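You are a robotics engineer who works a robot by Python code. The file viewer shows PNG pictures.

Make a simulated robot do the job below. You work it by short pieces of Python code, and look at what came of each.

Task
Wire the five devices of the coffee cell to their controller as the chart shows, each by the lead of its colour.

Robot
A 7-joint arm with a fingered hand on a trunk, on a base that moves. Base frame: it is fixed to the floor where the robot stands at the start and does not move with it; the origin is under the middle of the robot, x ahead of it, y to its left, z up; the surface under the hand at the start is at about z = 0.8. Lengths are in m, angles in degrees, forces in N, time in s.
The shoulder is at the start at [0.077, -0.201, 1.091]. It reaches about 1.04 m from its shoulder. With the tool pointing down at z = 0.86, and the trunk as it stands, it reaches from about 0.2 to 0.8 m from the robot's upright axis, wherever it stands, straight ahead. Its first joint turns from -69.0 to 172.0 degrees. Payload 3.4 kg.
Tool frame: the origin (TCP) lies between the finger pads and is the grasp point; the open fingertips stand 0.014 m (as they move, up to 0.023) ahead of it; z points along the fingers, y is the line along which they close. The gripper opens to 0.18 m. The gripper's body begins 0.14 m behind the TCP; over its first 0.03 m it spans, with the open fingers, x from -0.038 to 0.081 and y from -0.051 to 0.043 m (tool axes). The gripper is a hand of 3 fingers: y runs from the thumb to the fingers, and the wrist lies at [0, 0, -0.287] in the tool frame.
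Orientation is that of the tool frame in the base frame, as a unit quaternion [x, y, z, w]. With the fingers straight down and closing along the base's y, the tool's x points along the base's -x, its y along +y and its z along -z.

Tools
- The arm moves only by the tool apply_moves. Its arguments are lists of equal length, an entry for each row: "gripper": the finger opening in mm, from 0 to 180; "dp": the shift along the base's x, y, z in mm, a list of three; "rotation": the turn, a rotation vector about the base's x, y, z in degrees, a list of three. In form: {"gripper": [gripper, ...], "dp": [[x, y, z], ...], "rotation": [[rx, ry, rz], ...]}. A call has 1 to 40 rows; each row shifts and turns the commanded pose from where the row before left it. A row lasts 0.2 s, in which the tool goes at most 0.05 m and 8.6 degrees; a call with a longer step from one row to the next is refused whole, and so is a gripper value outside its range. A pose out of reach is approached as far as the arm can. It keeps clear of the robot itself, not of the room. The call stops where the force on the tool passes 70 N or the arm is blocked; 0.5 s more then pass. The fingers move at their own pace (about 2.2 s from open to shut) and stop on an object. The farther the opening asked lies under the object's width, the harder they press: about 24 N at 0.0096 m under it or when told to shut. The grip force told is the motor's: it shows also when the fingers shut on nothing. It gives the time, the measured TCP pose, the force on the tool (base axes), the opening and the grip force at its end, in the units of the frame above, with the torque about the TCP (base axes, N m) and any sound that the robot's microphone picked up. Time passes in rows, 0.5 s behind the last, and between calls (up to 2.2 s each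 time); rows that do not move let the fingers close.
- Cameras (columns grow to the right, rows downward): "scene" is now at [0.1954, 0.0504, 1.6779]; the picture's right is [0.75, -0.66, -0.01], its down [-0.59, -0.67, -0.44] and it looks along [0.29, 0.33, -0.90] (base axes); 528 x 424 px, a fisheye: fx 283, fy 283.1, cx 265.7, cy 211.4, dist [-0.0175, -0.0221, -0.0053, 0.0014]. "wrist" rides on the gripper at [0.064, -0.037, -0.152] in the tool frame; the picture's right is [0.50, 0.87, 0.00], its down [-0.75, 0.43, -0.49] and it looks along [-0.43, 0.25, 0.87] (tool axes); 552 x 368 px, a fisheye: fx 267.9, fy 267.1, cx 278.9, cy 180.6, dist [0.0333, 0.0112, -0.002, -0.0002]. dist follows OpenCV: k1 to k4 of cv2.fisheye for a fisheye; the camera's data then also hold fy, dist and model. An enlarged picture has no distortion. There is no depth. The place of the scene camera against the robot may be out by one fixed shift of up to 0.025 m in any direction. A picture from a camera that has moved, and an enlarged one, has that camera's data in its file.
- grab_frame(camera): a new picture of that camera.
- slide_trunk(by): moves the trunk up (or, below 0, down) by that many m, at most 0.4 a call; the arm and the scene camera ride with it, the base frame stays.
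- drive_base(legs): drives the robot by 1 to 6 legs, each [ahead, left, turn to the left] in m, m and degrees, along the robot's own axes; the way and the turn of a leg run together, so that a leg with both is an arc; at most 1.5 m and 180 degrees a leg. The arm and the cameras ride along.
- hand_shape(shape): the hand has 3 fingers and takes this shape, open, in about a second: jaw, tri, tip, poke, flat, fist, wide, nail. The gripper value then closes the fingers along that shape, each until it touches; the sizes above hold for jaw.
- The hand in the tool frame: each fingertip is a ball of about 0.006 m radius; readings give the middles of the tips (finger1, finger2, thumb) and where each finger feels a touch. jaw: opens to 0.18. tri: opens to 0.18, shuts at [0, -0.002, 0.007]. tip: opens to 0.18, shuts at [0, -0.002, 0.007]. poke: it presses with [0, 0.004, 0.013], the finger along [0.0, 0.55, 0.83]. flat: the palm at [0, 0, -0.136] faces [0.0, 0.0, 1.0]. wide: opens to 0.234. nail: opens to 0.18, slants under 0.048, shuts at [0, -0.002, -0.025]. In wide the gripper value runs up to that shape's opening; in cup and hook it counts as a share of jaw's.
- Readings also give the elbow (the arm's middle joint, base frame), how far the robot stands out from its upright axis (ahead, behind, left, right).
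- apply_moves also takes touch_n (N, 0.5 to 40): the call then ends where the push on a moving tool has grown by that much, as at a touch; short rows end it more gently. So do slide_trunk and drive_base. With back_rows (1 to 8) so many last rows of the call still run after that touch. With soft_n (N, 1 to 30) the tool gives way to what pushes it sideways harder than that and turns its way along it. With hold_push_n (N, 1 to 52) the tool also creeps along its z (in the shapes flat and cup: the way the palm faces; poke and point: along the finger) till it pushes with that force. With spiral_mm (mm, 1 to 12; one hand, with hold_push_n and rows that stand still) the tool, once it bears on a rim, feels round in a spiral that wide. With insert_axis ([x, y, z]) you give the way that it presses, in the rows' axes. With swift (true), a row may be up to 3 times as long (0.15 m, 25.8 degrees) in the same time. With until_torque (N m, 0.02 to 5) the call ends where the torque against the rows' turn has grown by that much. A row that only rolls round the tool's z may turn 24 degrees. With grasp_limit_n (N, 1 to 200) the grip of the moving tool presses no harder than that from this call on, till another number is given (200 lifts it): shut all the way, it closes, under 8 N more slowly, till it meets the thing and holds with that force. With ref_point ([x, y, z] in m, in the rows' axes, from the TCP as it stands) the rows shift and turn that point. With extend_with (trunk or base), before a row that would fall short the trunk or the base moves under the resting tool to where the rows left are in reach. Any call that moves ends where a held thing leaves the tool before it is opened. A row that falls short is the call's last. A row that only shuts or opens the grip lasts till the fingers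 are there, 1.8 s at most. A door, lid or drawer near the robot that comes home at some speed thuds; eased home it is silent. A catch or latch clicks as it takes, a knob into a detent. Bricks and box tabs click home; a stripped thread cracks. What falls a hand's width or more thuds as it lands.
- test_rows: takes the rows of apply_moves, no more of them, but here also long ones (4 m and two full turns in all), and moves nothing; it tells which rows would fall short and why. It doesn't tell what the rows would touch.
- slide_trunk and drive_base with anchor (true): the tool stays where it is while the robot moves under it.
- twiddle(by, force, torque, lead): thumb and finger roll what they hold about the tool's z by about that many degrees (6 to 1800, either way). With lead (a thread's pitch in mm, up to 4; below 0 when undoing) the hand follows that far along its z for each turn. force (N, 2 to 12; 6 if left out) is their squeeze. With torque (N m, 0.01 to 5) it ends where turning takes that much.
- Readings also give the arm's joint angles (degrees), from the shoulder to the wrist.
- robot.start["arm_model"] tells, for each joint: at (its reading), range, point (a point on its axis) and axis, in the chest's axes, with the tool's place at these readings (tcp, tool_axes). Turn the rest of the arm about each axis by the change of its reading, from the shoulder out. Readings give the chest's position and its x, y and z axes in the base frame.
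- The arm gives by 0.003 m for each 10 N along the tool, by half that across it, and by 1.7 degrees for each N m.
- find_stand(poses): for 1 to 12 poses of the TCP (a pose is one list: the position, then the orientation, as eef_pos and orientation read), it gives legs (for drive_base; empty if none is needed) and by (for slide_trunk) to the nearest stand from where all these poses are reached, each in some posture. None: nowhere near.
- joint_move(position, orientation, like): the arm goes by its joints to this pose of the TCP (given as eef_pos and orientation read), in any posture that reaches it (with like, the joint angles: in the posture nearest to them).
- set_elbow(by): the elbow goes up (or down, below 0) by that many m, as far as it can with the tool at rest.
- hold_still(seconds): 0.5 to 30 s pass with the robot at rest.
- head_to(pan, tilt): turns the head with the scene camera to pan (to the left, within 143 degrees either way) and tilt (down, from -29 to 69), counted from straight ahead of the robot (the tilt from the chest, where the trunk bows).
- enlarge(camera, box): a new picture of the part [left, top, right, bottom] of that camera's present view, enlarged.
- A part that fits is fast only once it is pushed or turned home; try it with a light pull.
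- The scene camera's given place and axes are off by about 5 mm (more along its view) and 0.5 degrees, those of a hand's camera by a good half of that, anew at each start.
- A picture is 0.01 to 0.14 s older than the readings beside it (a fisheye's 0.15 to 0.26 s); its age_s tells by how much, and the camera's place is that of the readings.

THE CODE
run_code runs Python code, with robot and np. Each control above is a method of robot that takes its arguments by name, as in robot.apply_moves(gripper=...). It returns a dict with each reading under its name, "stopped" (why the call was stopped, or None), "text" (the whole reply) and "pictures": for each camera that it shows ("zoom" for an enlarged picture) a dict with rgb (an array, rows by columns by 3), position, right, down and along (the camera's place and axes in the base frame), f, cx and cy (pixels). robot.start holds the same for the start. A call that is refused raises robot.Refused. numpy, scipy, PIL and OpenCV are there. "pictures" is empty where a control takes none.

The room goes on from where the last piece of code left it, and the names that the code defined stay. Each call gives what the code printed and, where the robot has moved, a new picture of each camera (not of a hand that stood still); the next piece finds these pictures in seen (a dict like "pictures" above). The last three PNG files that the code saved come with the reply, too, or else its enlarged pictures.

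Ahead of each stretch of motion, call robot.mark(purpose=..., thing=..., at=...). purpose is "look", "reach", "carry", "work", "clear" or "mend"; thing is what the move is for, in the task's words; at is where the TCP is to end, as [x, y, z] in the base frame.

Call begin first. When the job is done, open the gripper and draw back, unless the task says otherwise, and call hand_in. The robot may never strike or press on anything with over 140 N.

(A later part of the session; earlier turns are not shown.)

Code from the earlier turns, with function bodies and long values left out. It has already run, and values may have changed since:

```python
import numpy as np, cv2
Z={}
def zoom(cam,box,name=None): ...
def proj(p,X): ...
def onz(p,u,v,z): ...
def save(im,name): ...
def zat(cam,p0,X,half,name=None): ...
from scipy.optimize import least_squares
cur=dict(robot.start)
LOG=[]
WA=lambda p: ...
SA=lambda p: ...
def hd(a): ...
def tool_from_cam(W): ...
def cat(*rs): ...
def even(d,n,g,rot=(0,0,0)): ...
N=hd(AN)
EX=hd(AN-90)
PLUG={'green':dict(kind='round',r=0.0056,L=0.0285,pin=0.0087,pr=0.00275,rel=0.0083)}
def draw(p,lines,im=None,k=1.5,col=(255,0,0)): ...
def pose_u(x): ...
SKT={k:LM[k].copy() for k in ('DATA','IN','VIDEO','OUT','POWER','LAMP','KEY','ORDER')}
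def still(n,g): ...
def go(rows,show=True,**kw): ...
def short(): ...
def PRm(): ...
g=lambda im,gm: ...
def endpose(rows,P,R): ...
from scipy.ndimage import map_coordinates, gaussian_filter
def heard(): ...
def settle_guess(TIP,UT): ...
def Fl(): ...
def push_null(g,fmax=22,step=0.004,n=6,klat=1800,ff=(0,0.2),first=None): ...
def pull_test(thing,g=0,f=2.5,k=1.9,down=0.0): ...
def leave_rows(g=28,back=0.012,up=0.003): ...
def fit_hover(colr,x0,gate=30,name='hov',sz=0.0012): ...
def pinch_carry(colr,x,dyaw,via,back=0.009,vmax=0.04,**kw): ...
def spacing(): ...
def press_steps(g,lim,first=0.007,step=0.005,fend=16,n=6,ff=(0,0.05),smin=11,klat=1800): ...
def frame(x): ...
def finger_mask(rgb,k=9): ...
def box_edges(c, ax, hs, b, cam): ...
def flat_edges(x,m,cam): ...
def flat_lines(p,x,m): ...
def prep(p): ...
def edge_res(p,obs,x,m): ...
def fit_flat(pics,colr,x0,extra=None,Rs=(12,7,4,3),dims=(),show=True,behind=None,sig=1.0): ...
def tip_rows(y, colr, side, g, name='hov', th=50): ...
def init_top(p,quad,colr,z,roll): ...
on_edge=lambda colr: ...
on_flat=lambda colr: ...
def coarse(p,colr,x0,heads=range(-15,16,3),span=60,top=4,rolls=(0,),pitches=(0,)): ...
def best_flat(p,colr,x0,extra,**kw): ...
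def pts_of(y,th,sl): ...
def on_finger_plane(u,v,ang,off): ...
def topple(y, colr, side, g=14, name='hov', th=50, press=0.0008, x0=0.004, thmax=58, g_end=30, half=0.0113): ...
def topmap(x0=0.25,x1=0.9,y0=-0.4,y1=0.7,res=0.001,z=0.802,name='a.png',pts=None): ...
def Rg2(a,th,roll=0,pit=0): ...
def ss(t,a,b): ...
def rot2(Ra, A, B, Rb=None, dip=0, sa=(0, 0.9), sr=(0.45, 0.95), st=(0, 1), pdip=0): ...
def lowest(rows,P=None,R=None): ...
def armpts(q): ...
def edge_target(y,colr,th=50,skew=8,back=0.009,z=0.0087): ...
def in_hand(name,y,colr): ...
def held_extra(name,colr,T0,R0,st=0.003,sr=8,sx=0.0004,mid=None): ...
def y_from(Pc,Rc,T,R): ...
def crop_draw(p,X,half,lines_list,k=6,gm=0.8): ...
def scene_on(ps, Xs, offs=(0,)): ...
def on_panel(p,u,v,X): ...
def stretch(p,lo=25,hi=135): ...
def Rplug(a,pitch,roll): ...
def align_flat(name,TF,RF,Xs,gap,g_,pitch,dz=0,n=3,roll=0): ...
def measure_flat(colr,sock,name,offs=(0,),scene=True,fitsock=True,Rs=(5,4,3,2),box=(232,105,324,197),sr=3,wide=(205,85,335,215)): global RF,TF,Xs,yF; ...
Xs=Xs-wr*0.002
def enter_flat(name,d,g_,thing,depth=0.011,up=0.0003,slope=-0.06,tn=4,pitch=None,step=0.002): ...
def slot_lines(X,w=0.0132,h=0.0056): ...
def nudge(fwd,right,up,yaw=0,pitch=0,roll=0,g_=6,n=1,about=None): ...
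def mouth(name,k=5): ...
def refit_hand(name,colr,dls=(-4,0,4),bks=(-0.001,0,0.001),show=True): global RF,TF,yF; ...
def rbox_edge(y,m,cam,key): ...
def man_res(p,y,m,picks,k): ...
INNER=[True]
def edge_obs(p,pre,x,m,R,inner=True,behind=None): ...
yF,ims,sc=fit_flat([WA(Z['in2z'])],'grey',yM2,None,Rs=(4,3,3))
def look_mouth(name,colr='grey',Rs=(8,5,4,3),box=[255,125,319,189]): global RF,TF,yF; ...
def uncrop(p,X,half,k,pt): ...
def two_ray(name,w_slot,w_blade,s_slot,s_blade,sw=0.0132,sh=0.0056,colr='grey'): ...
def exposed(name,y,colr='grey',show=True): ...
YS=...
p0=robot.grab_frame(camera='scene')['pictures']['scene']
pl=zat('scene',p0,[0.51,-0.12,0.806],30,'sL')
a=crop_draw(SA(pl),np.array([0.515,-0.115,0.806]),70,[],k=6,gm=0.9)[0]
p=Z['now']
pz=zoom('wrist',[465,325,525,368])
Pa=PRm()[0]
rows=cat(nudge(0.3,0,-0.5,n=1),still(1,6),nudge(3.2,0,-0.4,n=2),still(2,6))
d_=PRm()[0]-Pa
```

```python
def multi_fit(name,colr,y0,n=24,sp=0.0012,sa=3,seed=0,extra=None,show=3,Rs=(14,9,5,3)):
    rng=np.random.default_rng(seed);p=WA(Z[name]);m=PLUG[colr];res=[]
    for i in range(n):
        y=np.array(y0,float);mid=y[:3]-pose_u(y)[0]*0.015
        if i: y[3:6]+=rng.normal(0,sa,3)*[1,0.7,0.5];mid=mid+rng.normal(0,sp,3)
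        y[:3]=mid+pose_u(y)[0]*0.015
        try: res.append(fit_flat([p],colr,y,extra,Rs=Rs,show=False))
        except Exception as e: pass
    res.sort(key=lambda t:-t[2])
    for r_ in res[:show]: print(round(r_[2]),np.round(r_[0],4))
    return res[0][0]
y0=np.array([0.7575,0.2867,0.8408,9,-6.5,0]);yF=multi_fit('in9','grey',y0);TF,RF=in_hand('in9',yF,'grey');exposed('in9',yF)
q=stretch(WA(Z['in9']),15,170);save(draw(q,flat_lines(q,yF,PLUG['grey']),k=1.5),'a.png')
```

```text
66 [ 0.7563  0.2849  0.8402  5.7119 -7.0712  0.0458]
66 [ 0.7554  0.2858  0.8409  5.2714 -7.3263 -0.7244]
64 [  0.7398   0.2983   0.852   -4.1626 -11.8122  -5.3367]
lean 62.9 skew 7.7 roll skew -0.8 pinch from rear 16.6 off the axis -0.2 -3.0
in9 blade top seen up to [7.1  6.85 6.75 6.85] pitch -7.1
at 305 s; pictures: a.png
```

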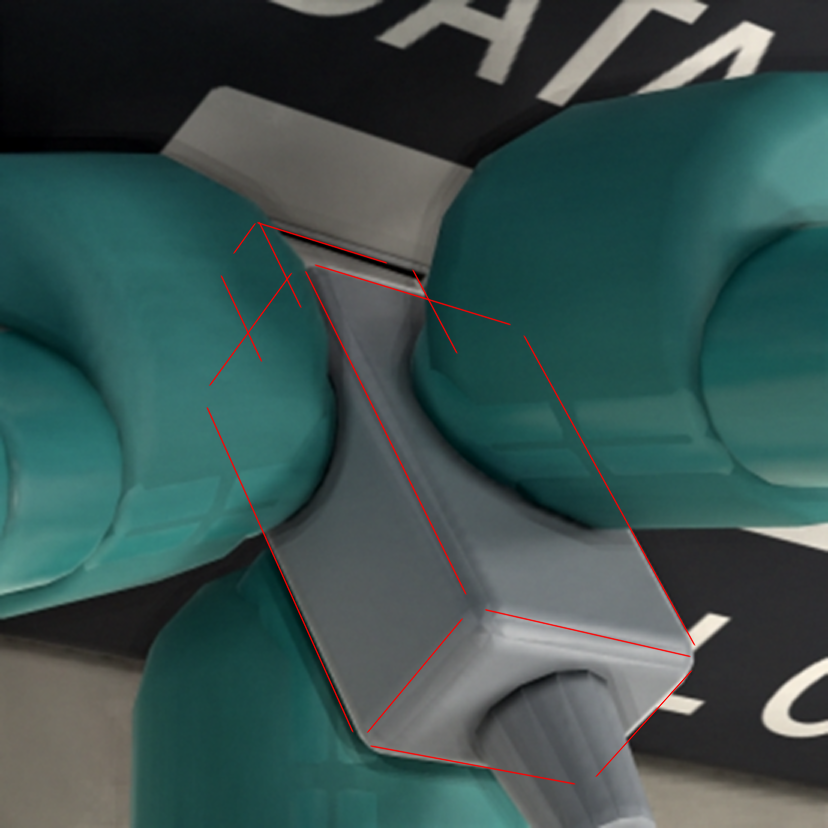

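```python
for r in LOG:
    if 'eef_pos' in r and r['eef_pos'][0]>0.72 and r['clock']<266 and 0.835<r['eef_pos'][2]<0.86:
        F=np.array(r.get('mean force',r['ft_force']));P=np.array(r['eef_pos']);t=np.array(r['fingertips'])
        print(r['clock'],'n',round(P@N*1000,1),'ex',round(P@EX*1000,1),'z',round(P[2]*1000,1),'F',np.round([F@N,F@EX,F[2]],1),'grip',r['grasp_force'],'tipz',round(t[:,2].mean()*1000,1),[l for l in r['text'].split('\n') if l.startswith('heard')],(r['stopped'] or '')[:18])
print([ (r['clock'],r['moment']) for r in LOG[-10:]])
```

```text
63.6 n 731.0 ex -3.5 z 849.1 F [-0.2  0.3 -0.2] grip 1.5 tipz 7.0 [] 
64.9 n 739.6 ex -7.7 z 851.6 F [0.5 0.2 0. ] grip 1.4 tipz 7.0 [] 
68.3 n 753.8 ex -6.3 z 852.3 F [ 0.5  0.2 -0.4] grip 1.0 tipz 7.2 [] 
77.9 n 743.8 ex -4.9 z 847.8 F [ 0.5 -0.   0.4] grip 2.1 tipz 6.7 [] 
78.4 n 743.7 ex -5.2 z 848.0 F [0.  0.2 0. ] grip 2.6 tipz 6.7 [] 
79.8 n 757.7 ex -7.2 z 850.6 F [-0.1 -0.5  1.1] grip 1.7 tipz 6.3 [] 
100.4 n 731.7 ex -8.7 z 846.6 F [-0.6  0.5 -0.2] grip 5.3 tipz 6.1 [] 
101.3 n 740.6 ex -7.4 z 841.8 F [ 0.6 -0.9  0.6] grip 5.4 tipz 6.1 [] 
102.9 n 748.7 ex -8.3 z 842.8 F [ 0.1  0.7 -0.3] grip 8.2 tipz 6.3 [] stopped in row 6: 
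105.0 n 752.2 ex -8.6 z 842.3 F [-9.6  0.4  1.3] grip 13.6 tipz 5.3 [] 
106.8 n 757.2 ex -7.9 z 843.7 F [-12.    0.7   1.4] grip 17.7 tipz 5.4 ['heard: snap'] 
107.9 n 756.5 ex -9.0 z 842.0 F [-2.6 -0.5  2.2] grip 18.2 tipz 5.3 [] 
109.0 n 754.5 ex -6.7 z 842.9 F [ 3.5 -1.7  1.2] grip 17.4 tipz 5.2 [] 
111.8 n 731.9 ex -6.7 z 846.2 F [-0.6  0.6 -0.1] grip 0.1 tipz 7.1 [] 
134.4 n 732.3 ex 118.3 z 842.8 F [-0.1  0.6 -0.7] grip 8.1 tipz 5.6 [] 
135.3 n 740.8 ex 122.4 z 844.1 F [-0.4  0.4  0.1] grip 8.0 tipz 5.9 [] 
137.4 n 751.4 ex 121.6 z 843.8 F [-0.6 -0.3  1. ] grip 7.5 tipz 6.2 [] stopped in row 8: 
138.5 n 751.6 ex 124.0 z 843.8 F [ 0.4 -1.   0.7] grip 0.1 tipz 7.2 [] stopped in row 4: 
140.1 n 732.6 ex 124.2 z 849.3 F [-0.2 -0.  -0.4] grip 0.1 tipz 7.1 [] 
160.1 n 734.0 ex 122.3 z 842.5 F [-0.4 -0.1 -0.4] grip 4.9 tipz 5.9 [] 
161.3 n 741.8 ex 121.4 z 842.8 F [ 0.7 -0.3  0.7] grip 5.7 tipz 5.8 [] 
163.1 n 752.5 ex 122.8 z 843.6 F [-0.1 -0.5  0.6] grip 5.4 tipz 6.1 [] stopped in row 7: 
164.4 n 759.9 ex 122.5 z 843.5 F [-11.7  -0.6   0. ] grip 12.1 tipz 5.6 ['heard: snap'] 
165.6 n 759.4 ex 122.1 z 843.8 F [ 2.2 -2.   0.1] grip 11.9 tipz 5.4 [] 
167.6 n 734.7 ex 122.5 z 846.7 F [0.  0.8 0.2] grip 0.1 tipz 6.7 [] 
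212.3 n 735.9 ex -58.8 z 842.8 F [-0.7  1.2  0.5] grip 5.5 tipz 6.0 [] 
213.4 n 742.8 ex -57.5 z 845.4 F [-0.2 -1.1 -0.8] grip 4.8 tipz 6.0 [] 
215.0 n 751.1 ex -57.8 z 844.4 F [ 2.4 -0.7 -0.4] grip 5.2 tipz 6.5 [] stopped in row 6: 
215.8 n 751.0 ex -57.4 z 843.9 F [-0.3  0.1  0. ] grip 0.1 tipz 7.5 [] 
216.9 n 749.3 ex -57.3 z 843.5 F [ 0.7 -0.   0.7] grip 8.3 tipz 7.1 [] 
218.7 n 764.4 ex -57.5 z 847.2 F [-7.5  2.5 10.6] grip 11.7 tipz 4.5 [] 
220.4 n 736.9 ex -55.7 z 840.5 F [-0.6  0.7  0.2] grip 0.1 tipz 6.6 [] 
222.0 n 733.5 ex -55.9 z 841.7 F [-0.2 -1.   0.4] grip 4.4 tipz 7.3 [] 
223.9 n 736.1 ex -57.6 z 840.3 F [-8.1  0.4  3.7] grip 5.9 tipz 7.2 [] stopped in row 6: 
224.5 n 737.3 ex -56.7 z 841.3 F [-9.3  0.2  1.5] grip 5.9 tipz 7.2 [] 
225.3 n 742.5 ex -56.5 z 842.9 F [-10.2   0.1   0.2] grip 6.2 tipz 7.2 ['heard: snap'] 
225.9 n 743.0 ex -56.0 z 843.9 F [-12.3   0.    0.5] grip 6.5 tipz 7.2 [] 
226.7 n 743.2 ex -56.4 z 844.2 F [-18.9  -0.    0.6] grip 6.0 tipz 6.8 [] 
228.3 n 741.2 ex -57.3 z 843.2 F [ 1.  -1.4  1. ] grip 6.2 tipz 7.1 [] 
255.8 n 732.2 ex 239.4 z 842.9 F [ 0.3 -0.4 -0.3] grip 5.1 tipz 6.3 [] 
256.8 n 743.6 ex 242.2 z 842.9 F [-0.2 -0.3 -0.5] grip 4.4 tipz 6.2 [] 
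258.4 n 752.4 ex 242.1 z 841.6 F [ 2.6  0.2 -0.7] grip 5.0 tipz 6.2 [] stopped in row 6: 
259.4 n 756.2 ex 242.9 z 843.0 F [-5.9 -0.1  0.1] grip 15.4 tipz 5.7 [] 
260.3 n 759.7 ex 242.3 z 843.2 F [-9.9  0.5  0.8] grip 15.3 tipz 5.7 [] 
261.2 n 762.6 ex 243.1 z 842.7 F [-13.5  -0.1  -0.7] grip 14.4 tipz 5.7 ['heard: snap'] 
261.9 n 763.4 ex 242.2 z 843.7 F [-17.8  -0.2   0.5] grip 15.4 tipz 5.2 [] 
263.0 n 761.0 ex 243.4 z 841.9 F [ 5.   1.3 -0.1] grip 15.6 tipz 5.5 [] 
264.8 n 737.6 ex 243.7 z 845.9 F [0.2 0.  0. ] grip 0.1 tipz 6.6 [] 
[(294.8, [-0.01, 0.02, 0.0]), (296.5, [-0.05, 0.01, 0.02]), (297.6, [-0.01, 0.0, 0.0]), (298.7, [-0.04, -0.01, -0.01]), (300.1, [-0.01, 0.0, 0.0]), (301.3, [-0.03, -0.05, -0.06]), (302.2, [-0.01, -0.05, -0.03]), (303.1, [0.0, -0.03, -0.05]), (304.1, [0.01, -0.04, -0.06]), (305.4, [-0.05, -0.05, -0.04])]
at 305 s; pictures: none, as the robot has not moved
```

```python
Pa=PRm()[0]
rows=cat(nudge(3.6,-0.5,-0.5,n=2),still(2,6))
robot.mark(purpose="work",thing="grey plug into DATA",at=list(endpose(rows,*PRm())[0]))
go(rows,False,grasp_limit_n=15);short();d_=PRm()[0]-Pa;print('moved',np.round([d_@N*1000,d_@EX*1000,d_[2]*1000],1),'F',np.round(Fl(),1),cur['moment'],heard())
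def look2(name,colr='grey',n=12,box=[255,125,319,189],sp=0.001):
    global TF,RF,yF
    Z[name]=zoom('wrist',box);p=WA(Z[name]);Pc,Rc=tool_from_cam(Z[name])
    yF=multi_fit(name,colr,y_from(Pc,Rc,TF,RF),n=n,sp=sp,extra=held_extra(name,colr,TF,RF,sx=0.003,sr=8));TF,RF=in_hand(name,yF,colr);exposed(name,yF,colr)
    q=stretch(p,15,170);save(draw(q,flat_lines(q,yF,PLUG[colr]),k=1.5),'a.png')
    p0=robot.grab_frame(camera='scene')['pictures']['scene'];Z['s'+name]=zat('scene',p0,Xs-N*0.02,30);q=stretch(SA(Z['s'+name]),20,170)
    save(crop_draw(q,Xs-N*0.008,45,[],k=7,gm=1)[0],'c.png')
look2('in10')
```

```text
t 306.3 P [0.7351, 0.2926, 0.8423] F [-11.8, 0.2, 2.2] open 0.014 grip 14.6 tips [[10.1, 7.7, 5.9], [-8.8, 7.4, 5.9], [-0.2, -4.6, 3.5]] ['mean force: [-11.65, 0.65, 2.83]', 'touch: [[0.0077, 0.0081, 0.0077], [-0.0057, 0.008, 0.0049], [-0.0002, -0.0017, 0.0058]]'] 
moved [ 1.9 -1.   0.3] F [-11.5  -1.8   2.8] [-0.03, -0.03, -0.07] []
64 [ 0.756   0.2885  0.8431  8.2826 -5.7501  1.7251]
59 [ 0.756   0.2894  0.843  10.4398 -5.6853  3.283 ]
53 [  0.7515   0.2905   0.8445   1.9706 -10.7165   1.0405]
lean 60.3 skew 9.0 roll skew 0.2 pinch from rear 18.4 off the axis -1.6 -4.5
in10 blade top seen up to [4.2  4.25 4.1  4.15] pitch -5.8
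at 306 s; pictures: scene, wrist, a.png, c.png
```

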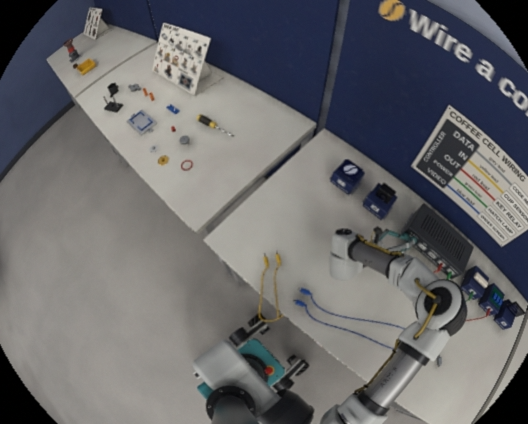

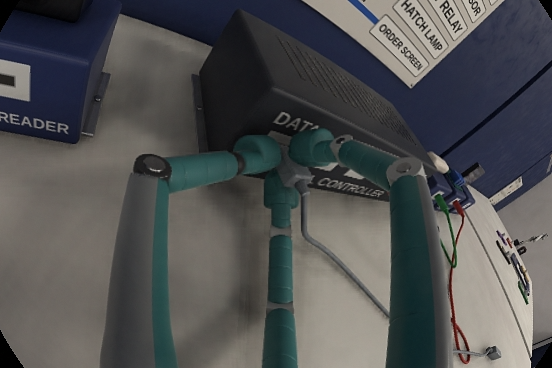

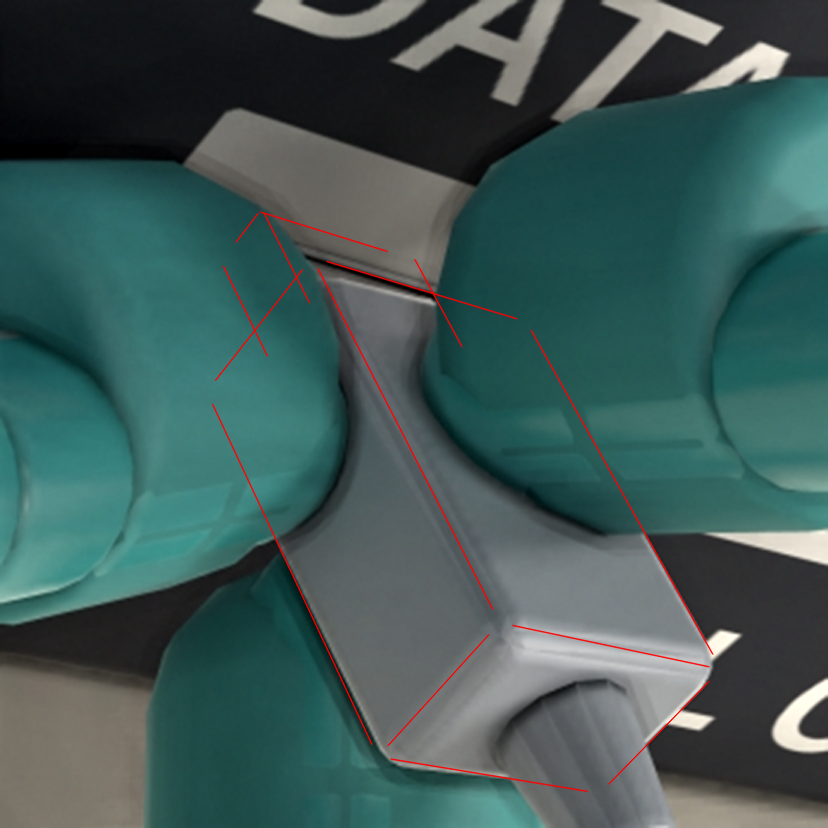

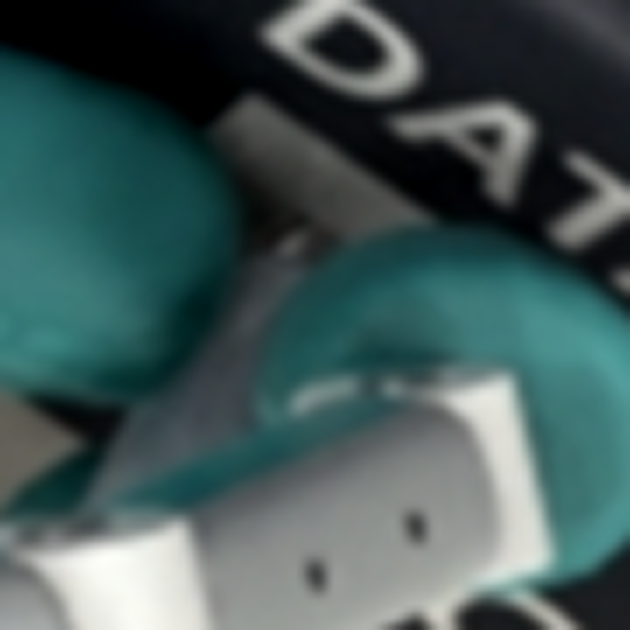

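```python
ims=[]
for k in ('in4','in7','in8','in9','in10'):
    q=stretch(WA(Z[k]),15,170);a=q['rgb'][110:240,130:330];ims.append(cv2.resize(a,None,fx=2.7,fy=2.7,interpolation=cv2.INTER_CUBIC))
ims.append(ims[0]*0);save(np.vstack([np.hstack(ims[i:i+2]) for i in (0,2,4)]),'a.png')
ims=[]
for k in ('in3','in4','in7','in8','in9','in10'):
    q=stretch(SA(Z['s'+k]),25,150);ims.append(crop_draw(q,Xs-N*0.008-EX*0.006,22,[],k=8,gm=1)[0])
save(np.vstack([np.hstack(ims[i:i+3]) for i in (0,3)]),'b.png')
```

```text
at 306 s; pictures: a.png, b.png
```

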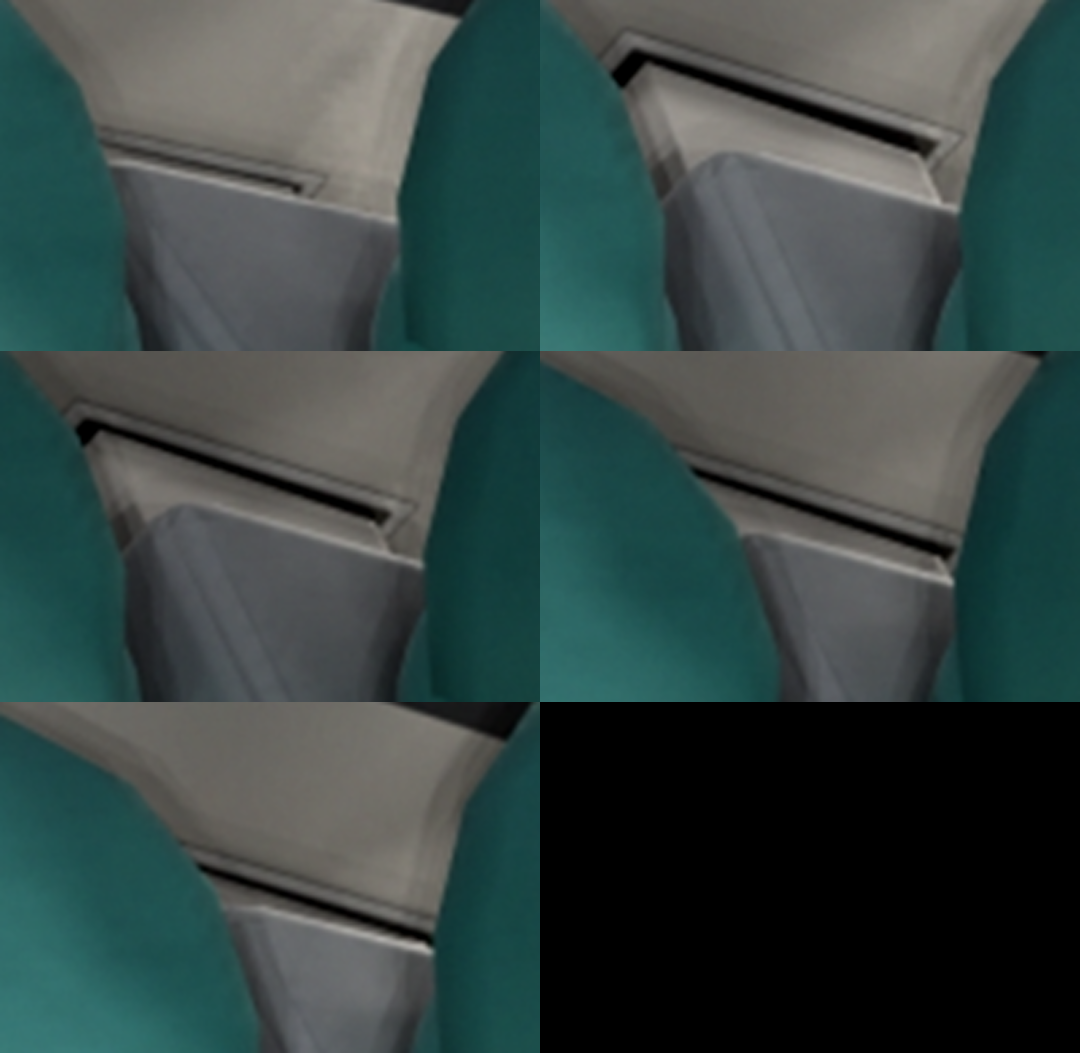

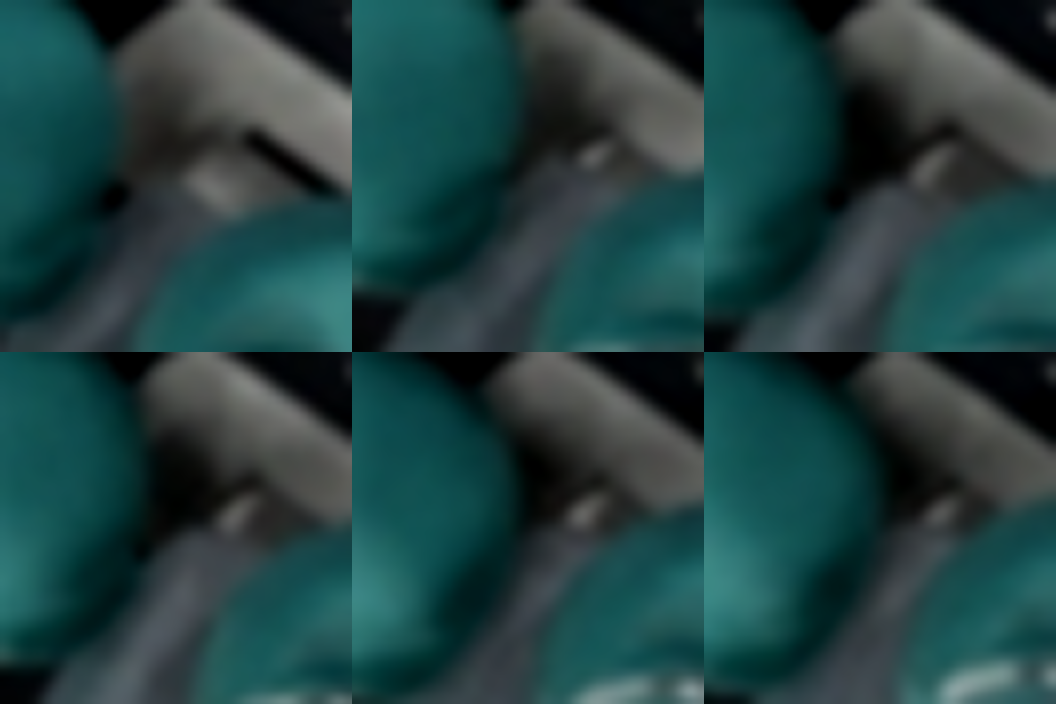

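```python
Pa=PRm()[0]
rows=cat(nudge(0.3,-1.1,-2.8,n=2),still(2,6));print(np.round(lowest(rows)[-1].min()*1000,1))
robot.mark(purpose="work",thing="grey plug into DATA",at=list(endpose(rows,*PRm())[0]))
go(rows,False,grasp_limit_n=15);short();d_=PRm()[0]-Pa;print('moved',np.round([d_@N*1000,d_@EX*1000,d_[2]*1000],1),'F',np.round(Fl(),1),cur['moment'],heard())
look2('in11')
```

```text
1.3
 t 307.3 P [0.7358, 0.2929, 0.8402] F [-11.7, -0.1, 5.4] open 0.0137 grip 15.1 tips [[9.9, 9.1, 5.8], [-9.6, 8.1, 5.7], [-0.5, -4.8, 5.0]] ['mean force: [-11.81, 0.03, 5.62]', 'touch: [[0.0077, 0.0091, 0.0081], [-0.0056, 0.009, 0.0046], [-0.0005, -0.002, 0.0068]]'] 
moved [ 1.1 -0.4 -1.5] F [-11.7  -1.2   5.6] [-0.01, -0.14, -0.08] []
57 [ 0.755   0.2904  0.8451  5.8622 -4.3212  1.4154]
55 [ 0.7566  0.2889  0.8438  6.8969 -5.6768 -0.004 ]
52 [ 0.7539  0.2895  0.8439  1.7169 -8.3466  0.073 ]
lean 62.6 skew 10.3 roll skew 0.5 pinch from rear 20.8 off the axis -3.7 -6.6
in11 blade top seen up to [4.15 4.   4.   4.  ] pitch -4.3
at 307 s; pictures: scene, wrist, a.png, c.png
```

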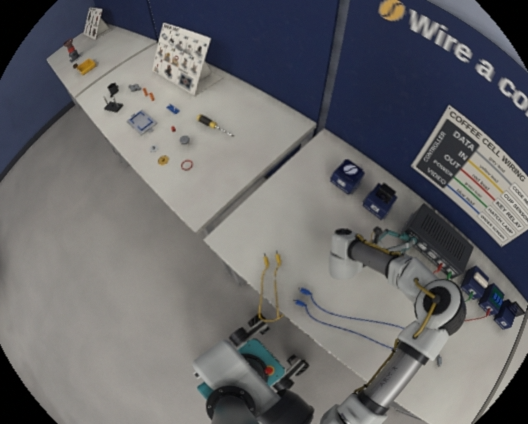

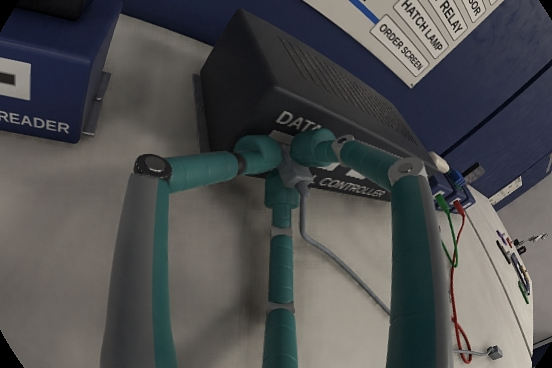

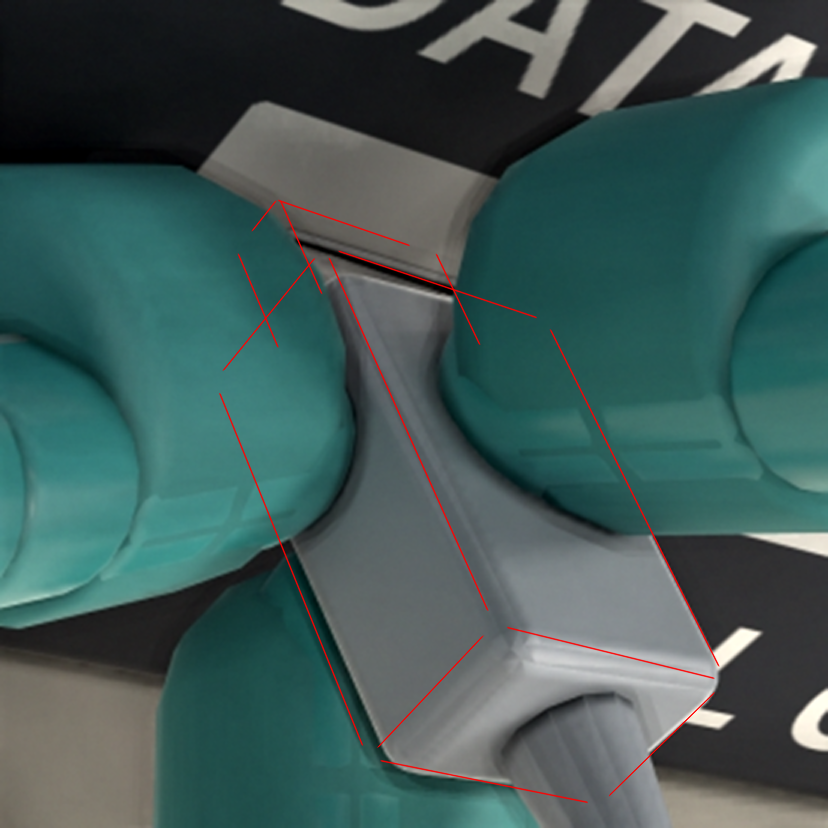

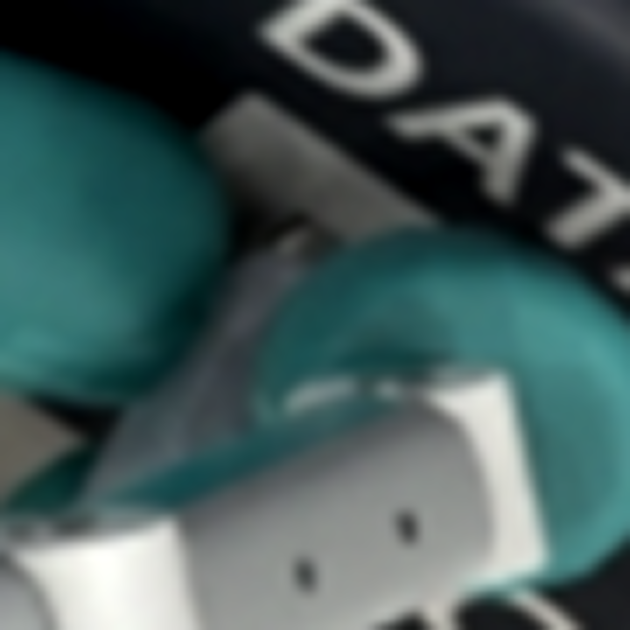

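```python
Z['in11b']=zoom('wrist',[260,133,324,197]);p=WA(Z['in11b']);q=stretch(p,15,170)
save(cv2.resize(q['rgb'],None,fx=2,fy=2,interpolation=cv2.INTER_CUBIC),'a.png')
```

```text
at 307 s; pictures: a.png
```

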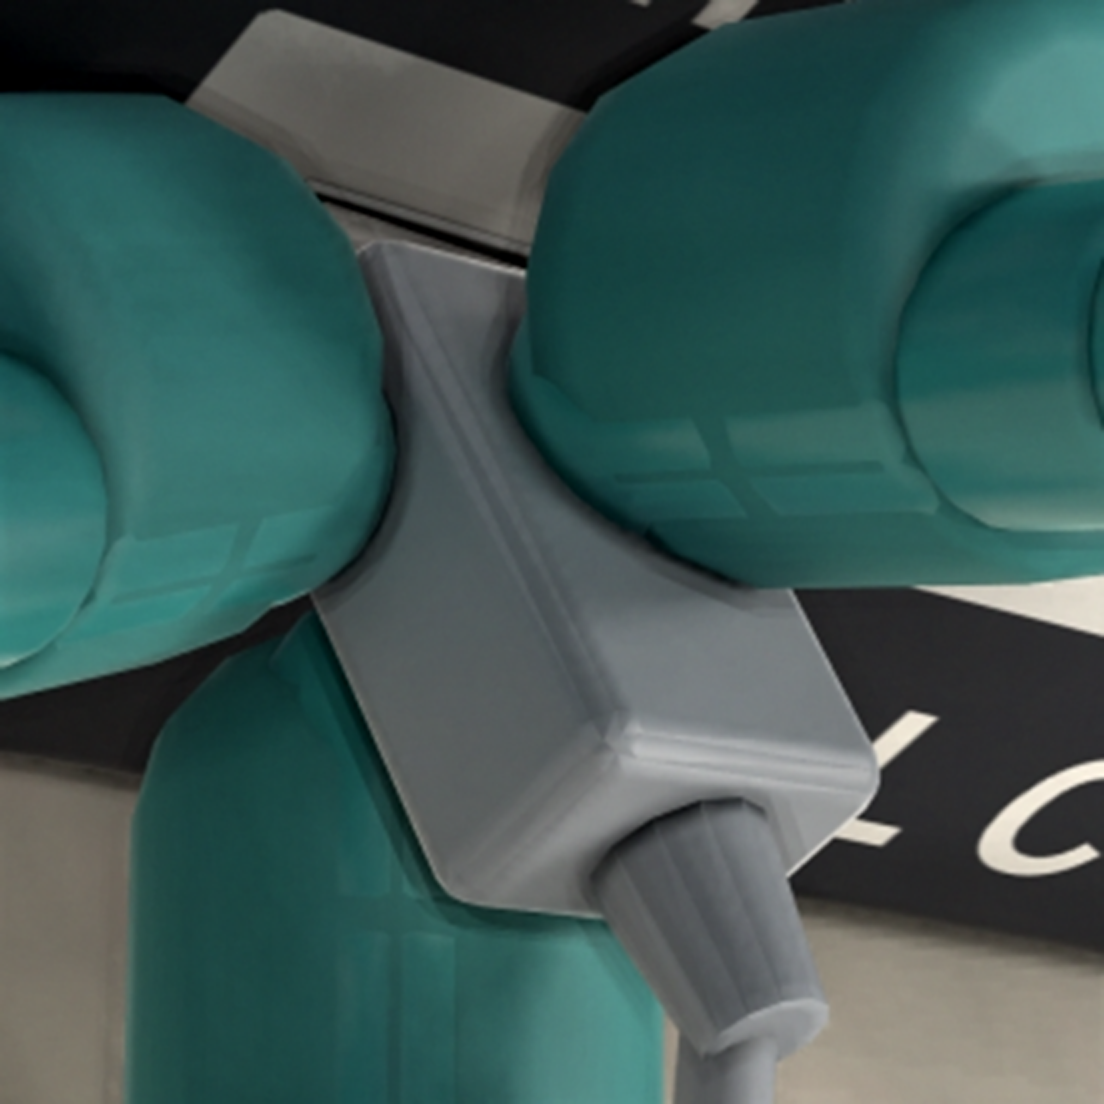

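```python
picks=[((0,1,-1),[(314,598),(375,735),(441,882)],0.7),((0,-1,1),[(793,590),(872,750)],0.7),((0,1,1),[(415,365),(600,705)],2),
 ((1,1,1),[(390,241),(450,253),(522,269)],0.7),((1,-1,-1),[(475,905),(598,916)],0.7),((2,-1,-1),[(868,803),(792,874)],0.7),
 ((2,-1,1),[(598,760),(475,882)],2.5),((1,1,-1),[(650,748),(855,778)],2.5),('rel',[(768,1030)],1.5)]
m=PLUG['grey']
s=least_squares(lambda v:man_res(p,v,m,picks,2),[0.756,0.287,0.841,7,-5,-2],x_scale=[.001]*3+[1]*3);print(np.round(s.x,4),np.round(s.fun,1),np.round(np.sqrt(np.diag(np.linalg.inv(s.jac.T@s.jac))),4))
yF=s.x;TF,RF=in_hand('in11b',yF,'grey');exposed('in11b',yF)
save(draw(q,flat_lines(q,yF,m),k=2),'a.png')
```

```text
[ 0.7597  0.287   0.8415 11.3198 -1.7627  0.805 ] [ 0.2 -0.1 -0.1  0.9 -2.  -2.9  1.7 -0.9  0.4  1.   0.6  0.4  0.3  0.9  0.2  0.3  0.4 -0.4 -0.5  0.4] [0.0002 0.0002 0.0001 0.3053 0.2489 0.3623]
lean 56.9 skew 12.7 roll skew -1.5 pinch from rear 16.1 off the axis 2.2 -2.6
in11b blade top seen up to [4.65 4.55 4.3  4.  ] pitch -1.8
at 307 s; pictures: a.png
```

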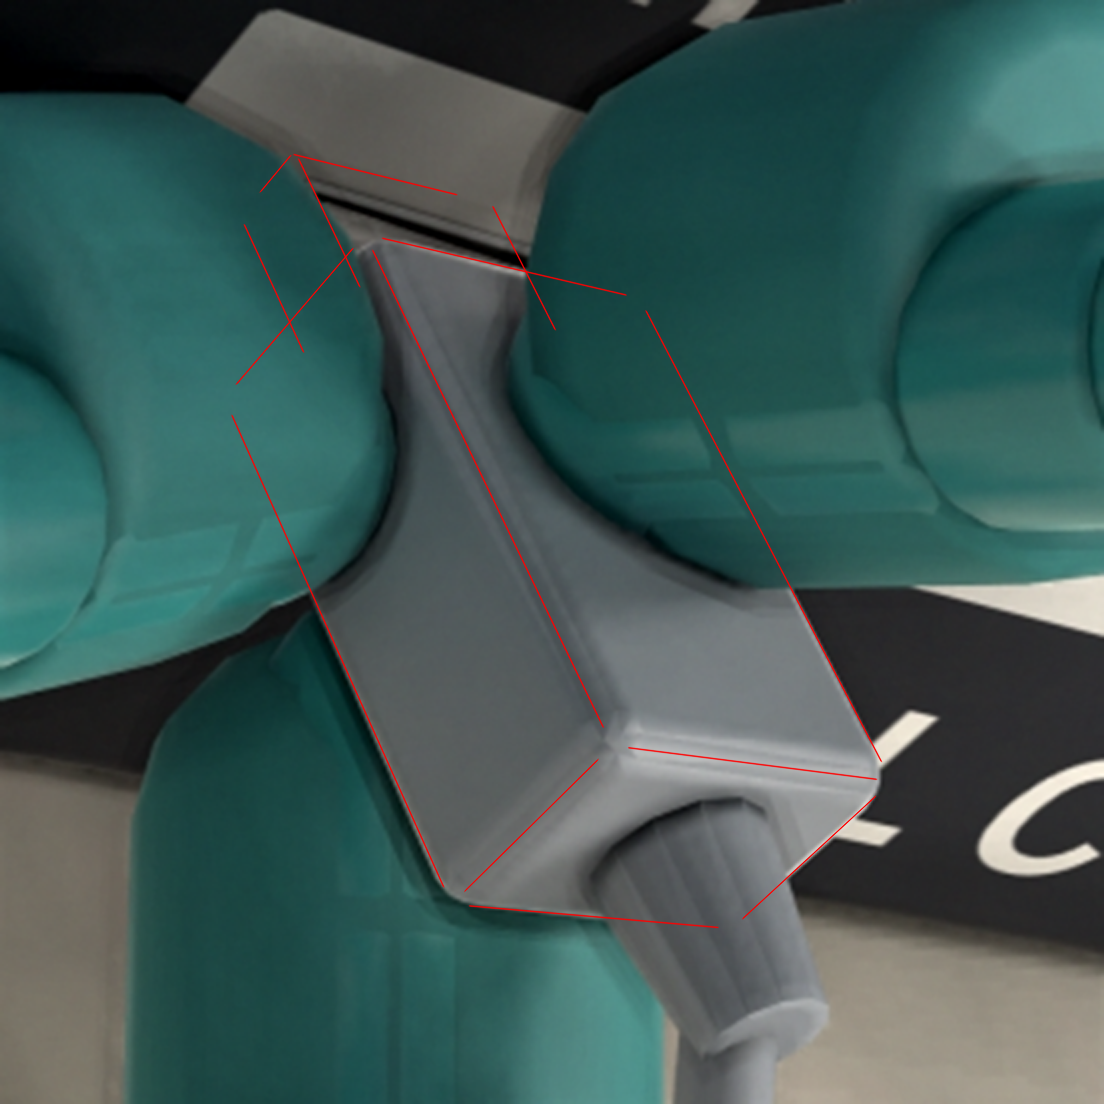

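```python
Pa=PRm()[0]
rows=cat(nudge(0.5,-2.0,0.3,n=1),nudge(2.5,-0.3,0,n=1),still(2,6))
robot.mark(purpose="work",thing="grey plug into DATA",at=list(endpose(rows,*PRm())[0]))
go(rows,False,grasp_limit_n=15);short();d_=PRm()[0]-Pa;print('moved',np.round([d_@N*1000,d_@EX*1000,d_[2]*1000],1),'F',np.round(Fl(),1),cur['moment'],heard())
def pic(name,box=[260,133,324,197],lo=15,hi=170):
    Z[name]=zoom('wrist',box);q=stretch(WA(Z[name]),lo,hi);save(cv2.resize(q['rgb'],None,fx=2,fy=2,interpolation=cv2.INTER_CUBIC),'a.png')
    p0=robot.grab_frame(camera='scene')['pictures']['scene'];Z['s'+name]=zat('scene',p0,Xs-N*0.02,30);q=stretch(SA(Z['s'+name]),20,170)
    save(crop_draw(q,Xs-N*0.008,45,[],k=7,gm=1)[0],'c.png')
pic('in12')
```

```text
t 308.4 P [0.74, 0.2947, 0.8402] F [-10.9, -0.8, 5.1] open 0.0129 grip 14.8 tips [[11.5, 8.5, 6.3], [-7.7, 8.2, 6.5], [-0.5, -4.8, 5.0]] ['mean force: [-11.02, -1.21, 5.34]', 'touch: [[0.0072, 0.0098, 0.008], [-0.005, 0.0093, 0.0051], [-0.0002, -0.0006, 0.0061]]', 'heard: snap'] 
moved [ 4.  -1.6  0.3] F [-11.1   0.1   5.3] [-0.04, -0.12, -0.1] ['heard: snap']
at 308 s; pictures: scene, wrist, a.png, c.png
```

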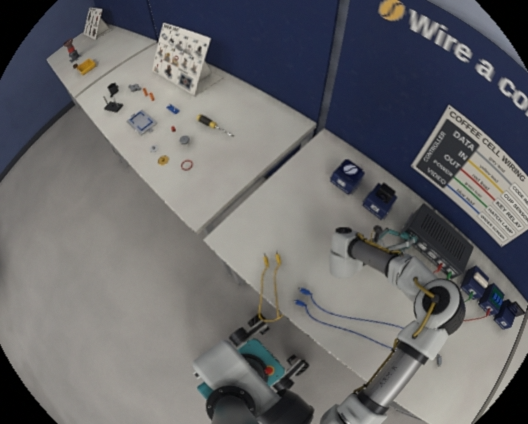

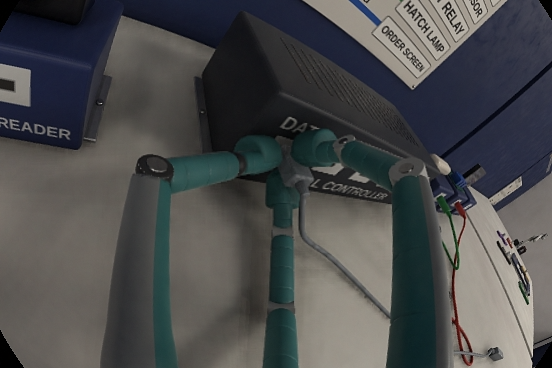

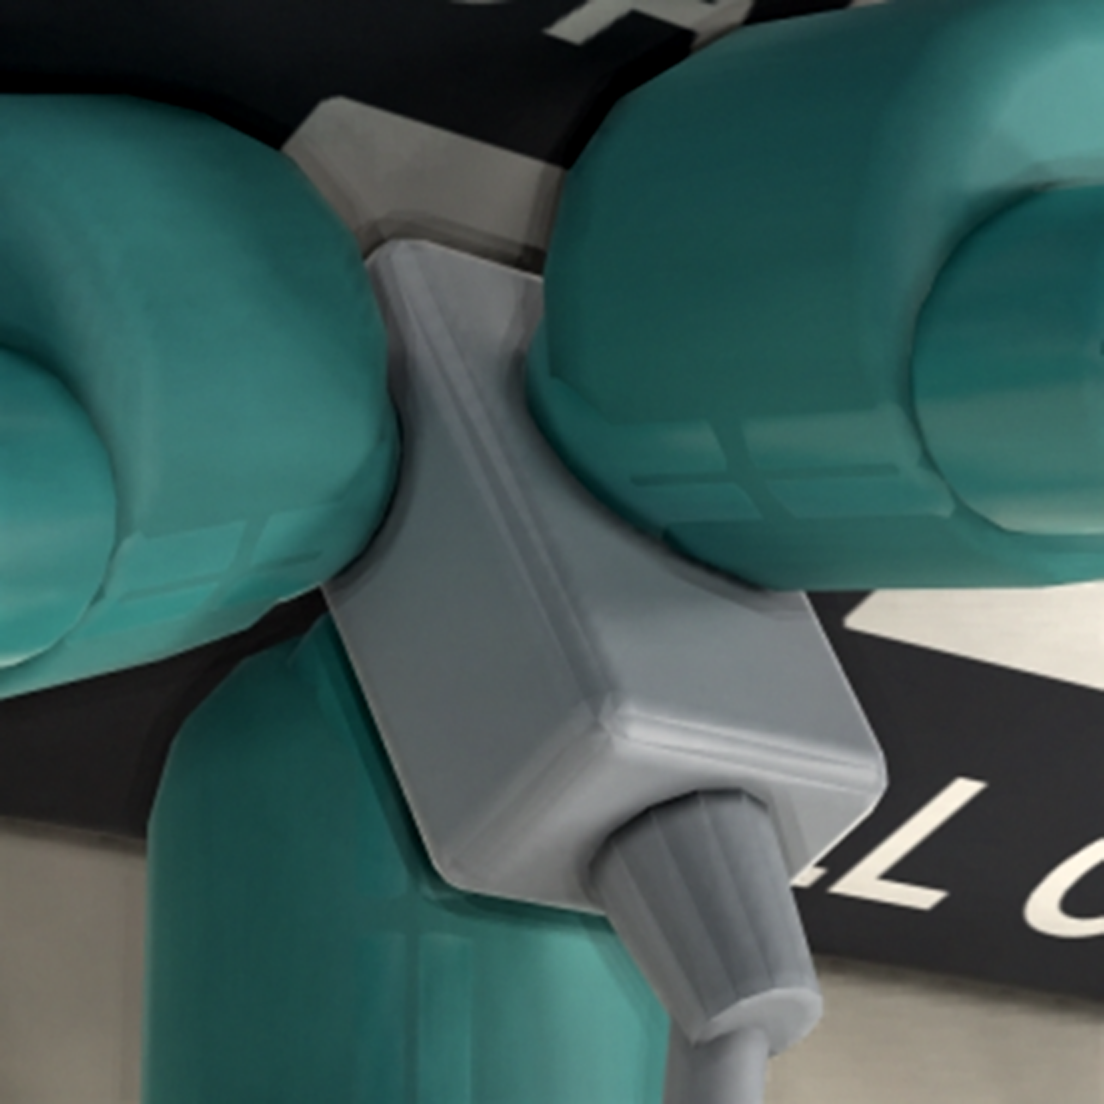

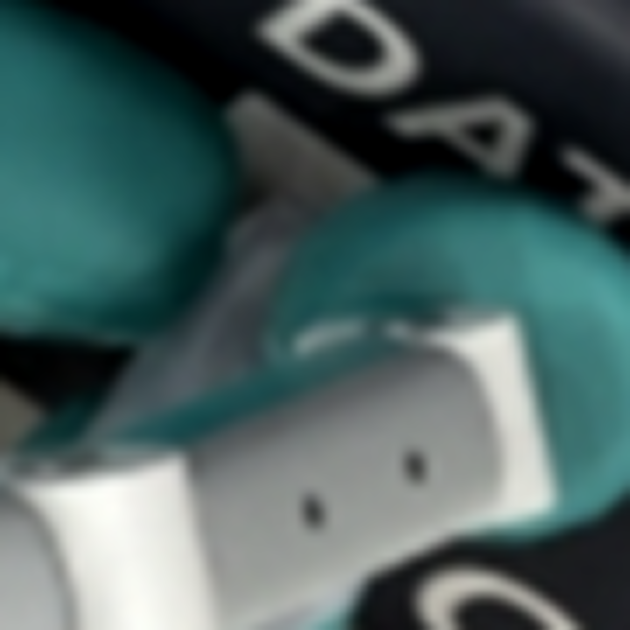

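```python
p=WA(Z['in12']);c=lambda a,b:((a+.5)/2-.5,(b+.5)/2-.5)
top=on_panel(p,*c(450,130),Xs);fr=on_panel(p,*c(470,257),Xs);print(top,fr,'plate seen above the plug',top[1]-fr[1],'(5.45 if flush; +0.65 per mm of gap)')
Pa=PRm()[0];robot.mark(purpose="work",thing="light pull on the grey plug in DATA",at=list(Pa-N*0.005))
dd=(11+3.5)/1.9/1000
go(cat(even(-N*dd+[0,0,0.0012],3,6),still(2,6)),False);short();print('F',np.round(Fl(),1),'tool moved',round((PRm()[0]-Pa)@N*1000,1),heard())
pic('in13')
```

```text
[-5.98, 12.23] [-0.13, 6.14] plate seen above the plug 6.090000000000001 (5.45 if flush; +0.65 per mm of gap)
 t 309.9 P [0.7373, 0.2938, 0.8412] F [3.2, 0.1, 2.4] open 0.0126 grip 14.7 tips [[10.5, 8.1, 5.8], [-7.6, 6.4, 6.4], [0.0, -7.2, 5.4]] ['mean force: [2.3, 0.05, 2.54]', 'touch: [[0.0084, 0.0087, 0.0073], [-0.0054, 0.0066, 0.0047], [0.0001, -0.0028, 0.0062]]'] 
F [2.3 0.2 2.5] tool moved -1.6 []
at 310 s; pictures: scene, wrist, a.png, c.png
```

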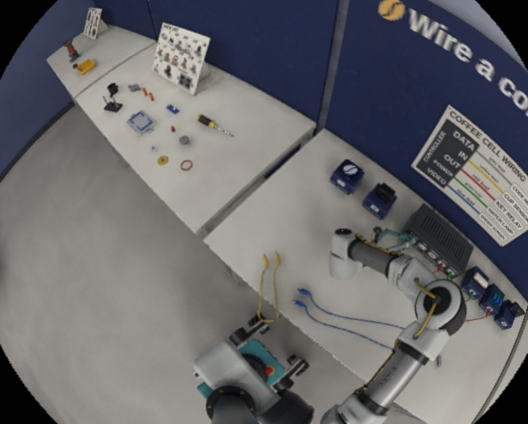

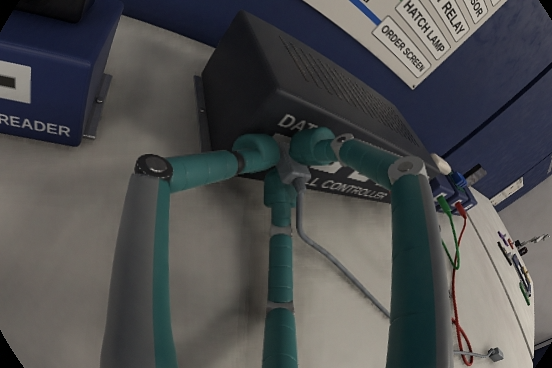

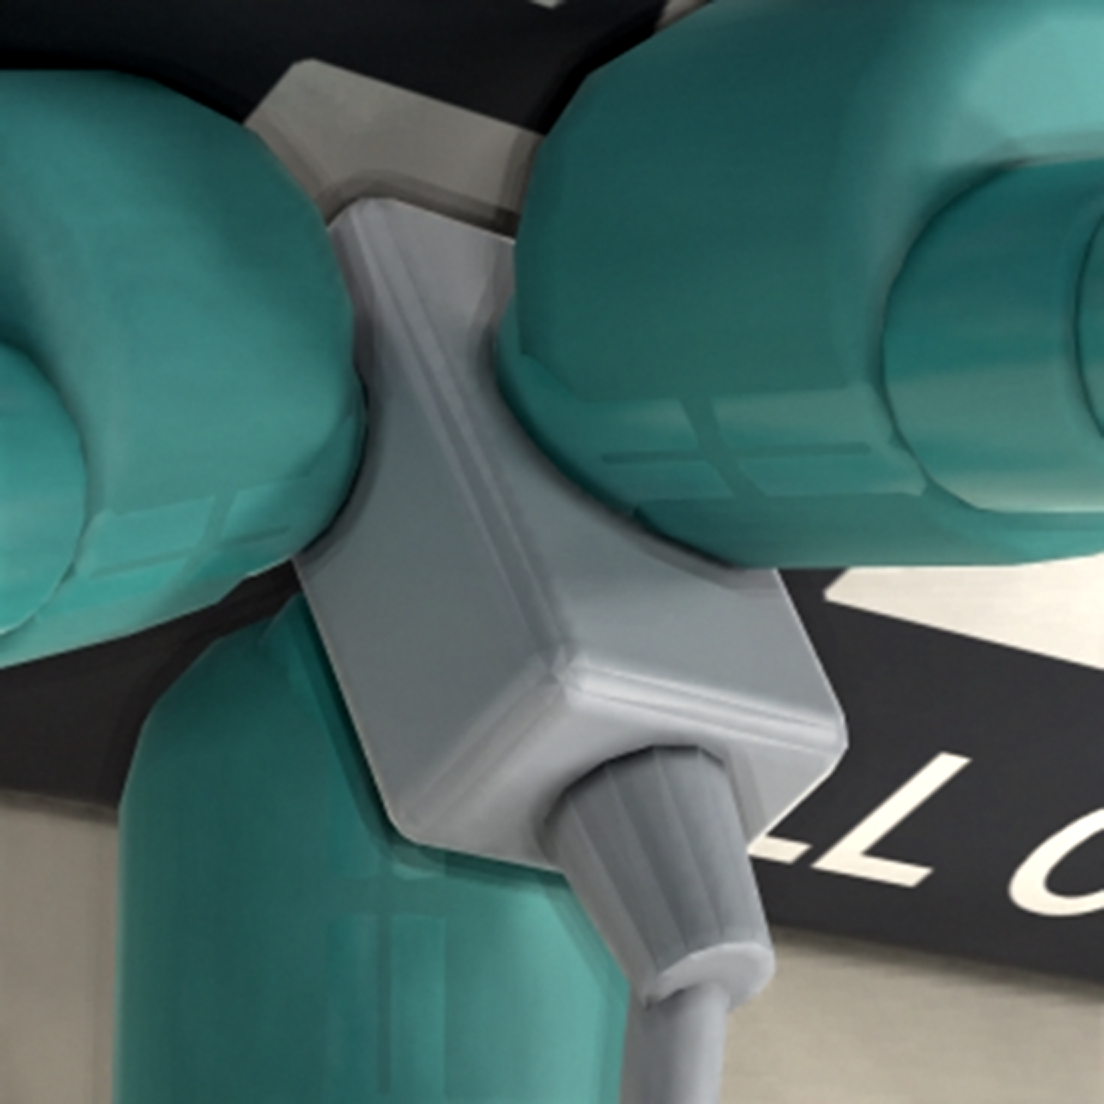

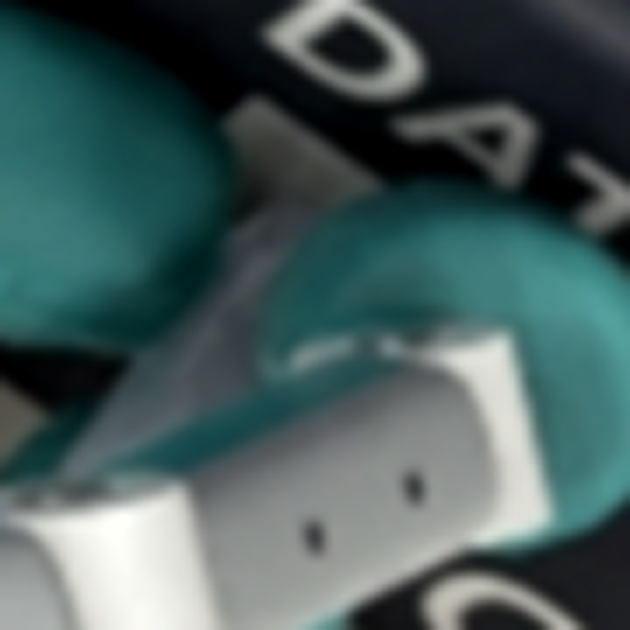

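```python
SKT['DATA']=Xs.copy()
p0=robot.grab_frame(camera='scene')['pictures']['scene'];pl=SA(zat('scene',p0,[0.51,-0.12,0.806],30,'sL'))
INNER[0]=True
y0=np.r_[onz(pl,*uncrop(pl,np.array([0.515,-0.115,0.806]),70,6,(425,505)),0.8085),-120,0,90];print(y0)
yL,ims,sc=best_flat(pl,'grey',y0,on_edge('grey'),heads=range(-20,21,5),span=14)
save(crop_draw(pl,yL[:3]-hd(yL[3])*0.02,70,[(flat_lines(pl,yL,PLUG['grey']),(255,0,0))],k=6,gm=0.9)[1],'a.png')
pc=SA(zat('scene',p0,SKT['CODE'],40,'sCODE'));save(g(pc['rgb'],0.8),'b.png')
pw=WA(zoom('wrist',[0,20,130,160]));save(g(pw['rgb'],0.8),'c.png');Z['wCODE']=pw
```

```text
[   0.5063   -0.1179    0.8085 -120.        0.       90.    ]
flat fit [   0.5059   -0.1151    0.8087 -128.3292   -0.0024   89.9496] 
 sd [0.0005 0.0006 0.001  1.0205 0.2986 0.491 ] n [51] score 47 extra [ 0.1 -0.  -0.1]
at 310 s; pictures: a.png, b.png, c.png
```

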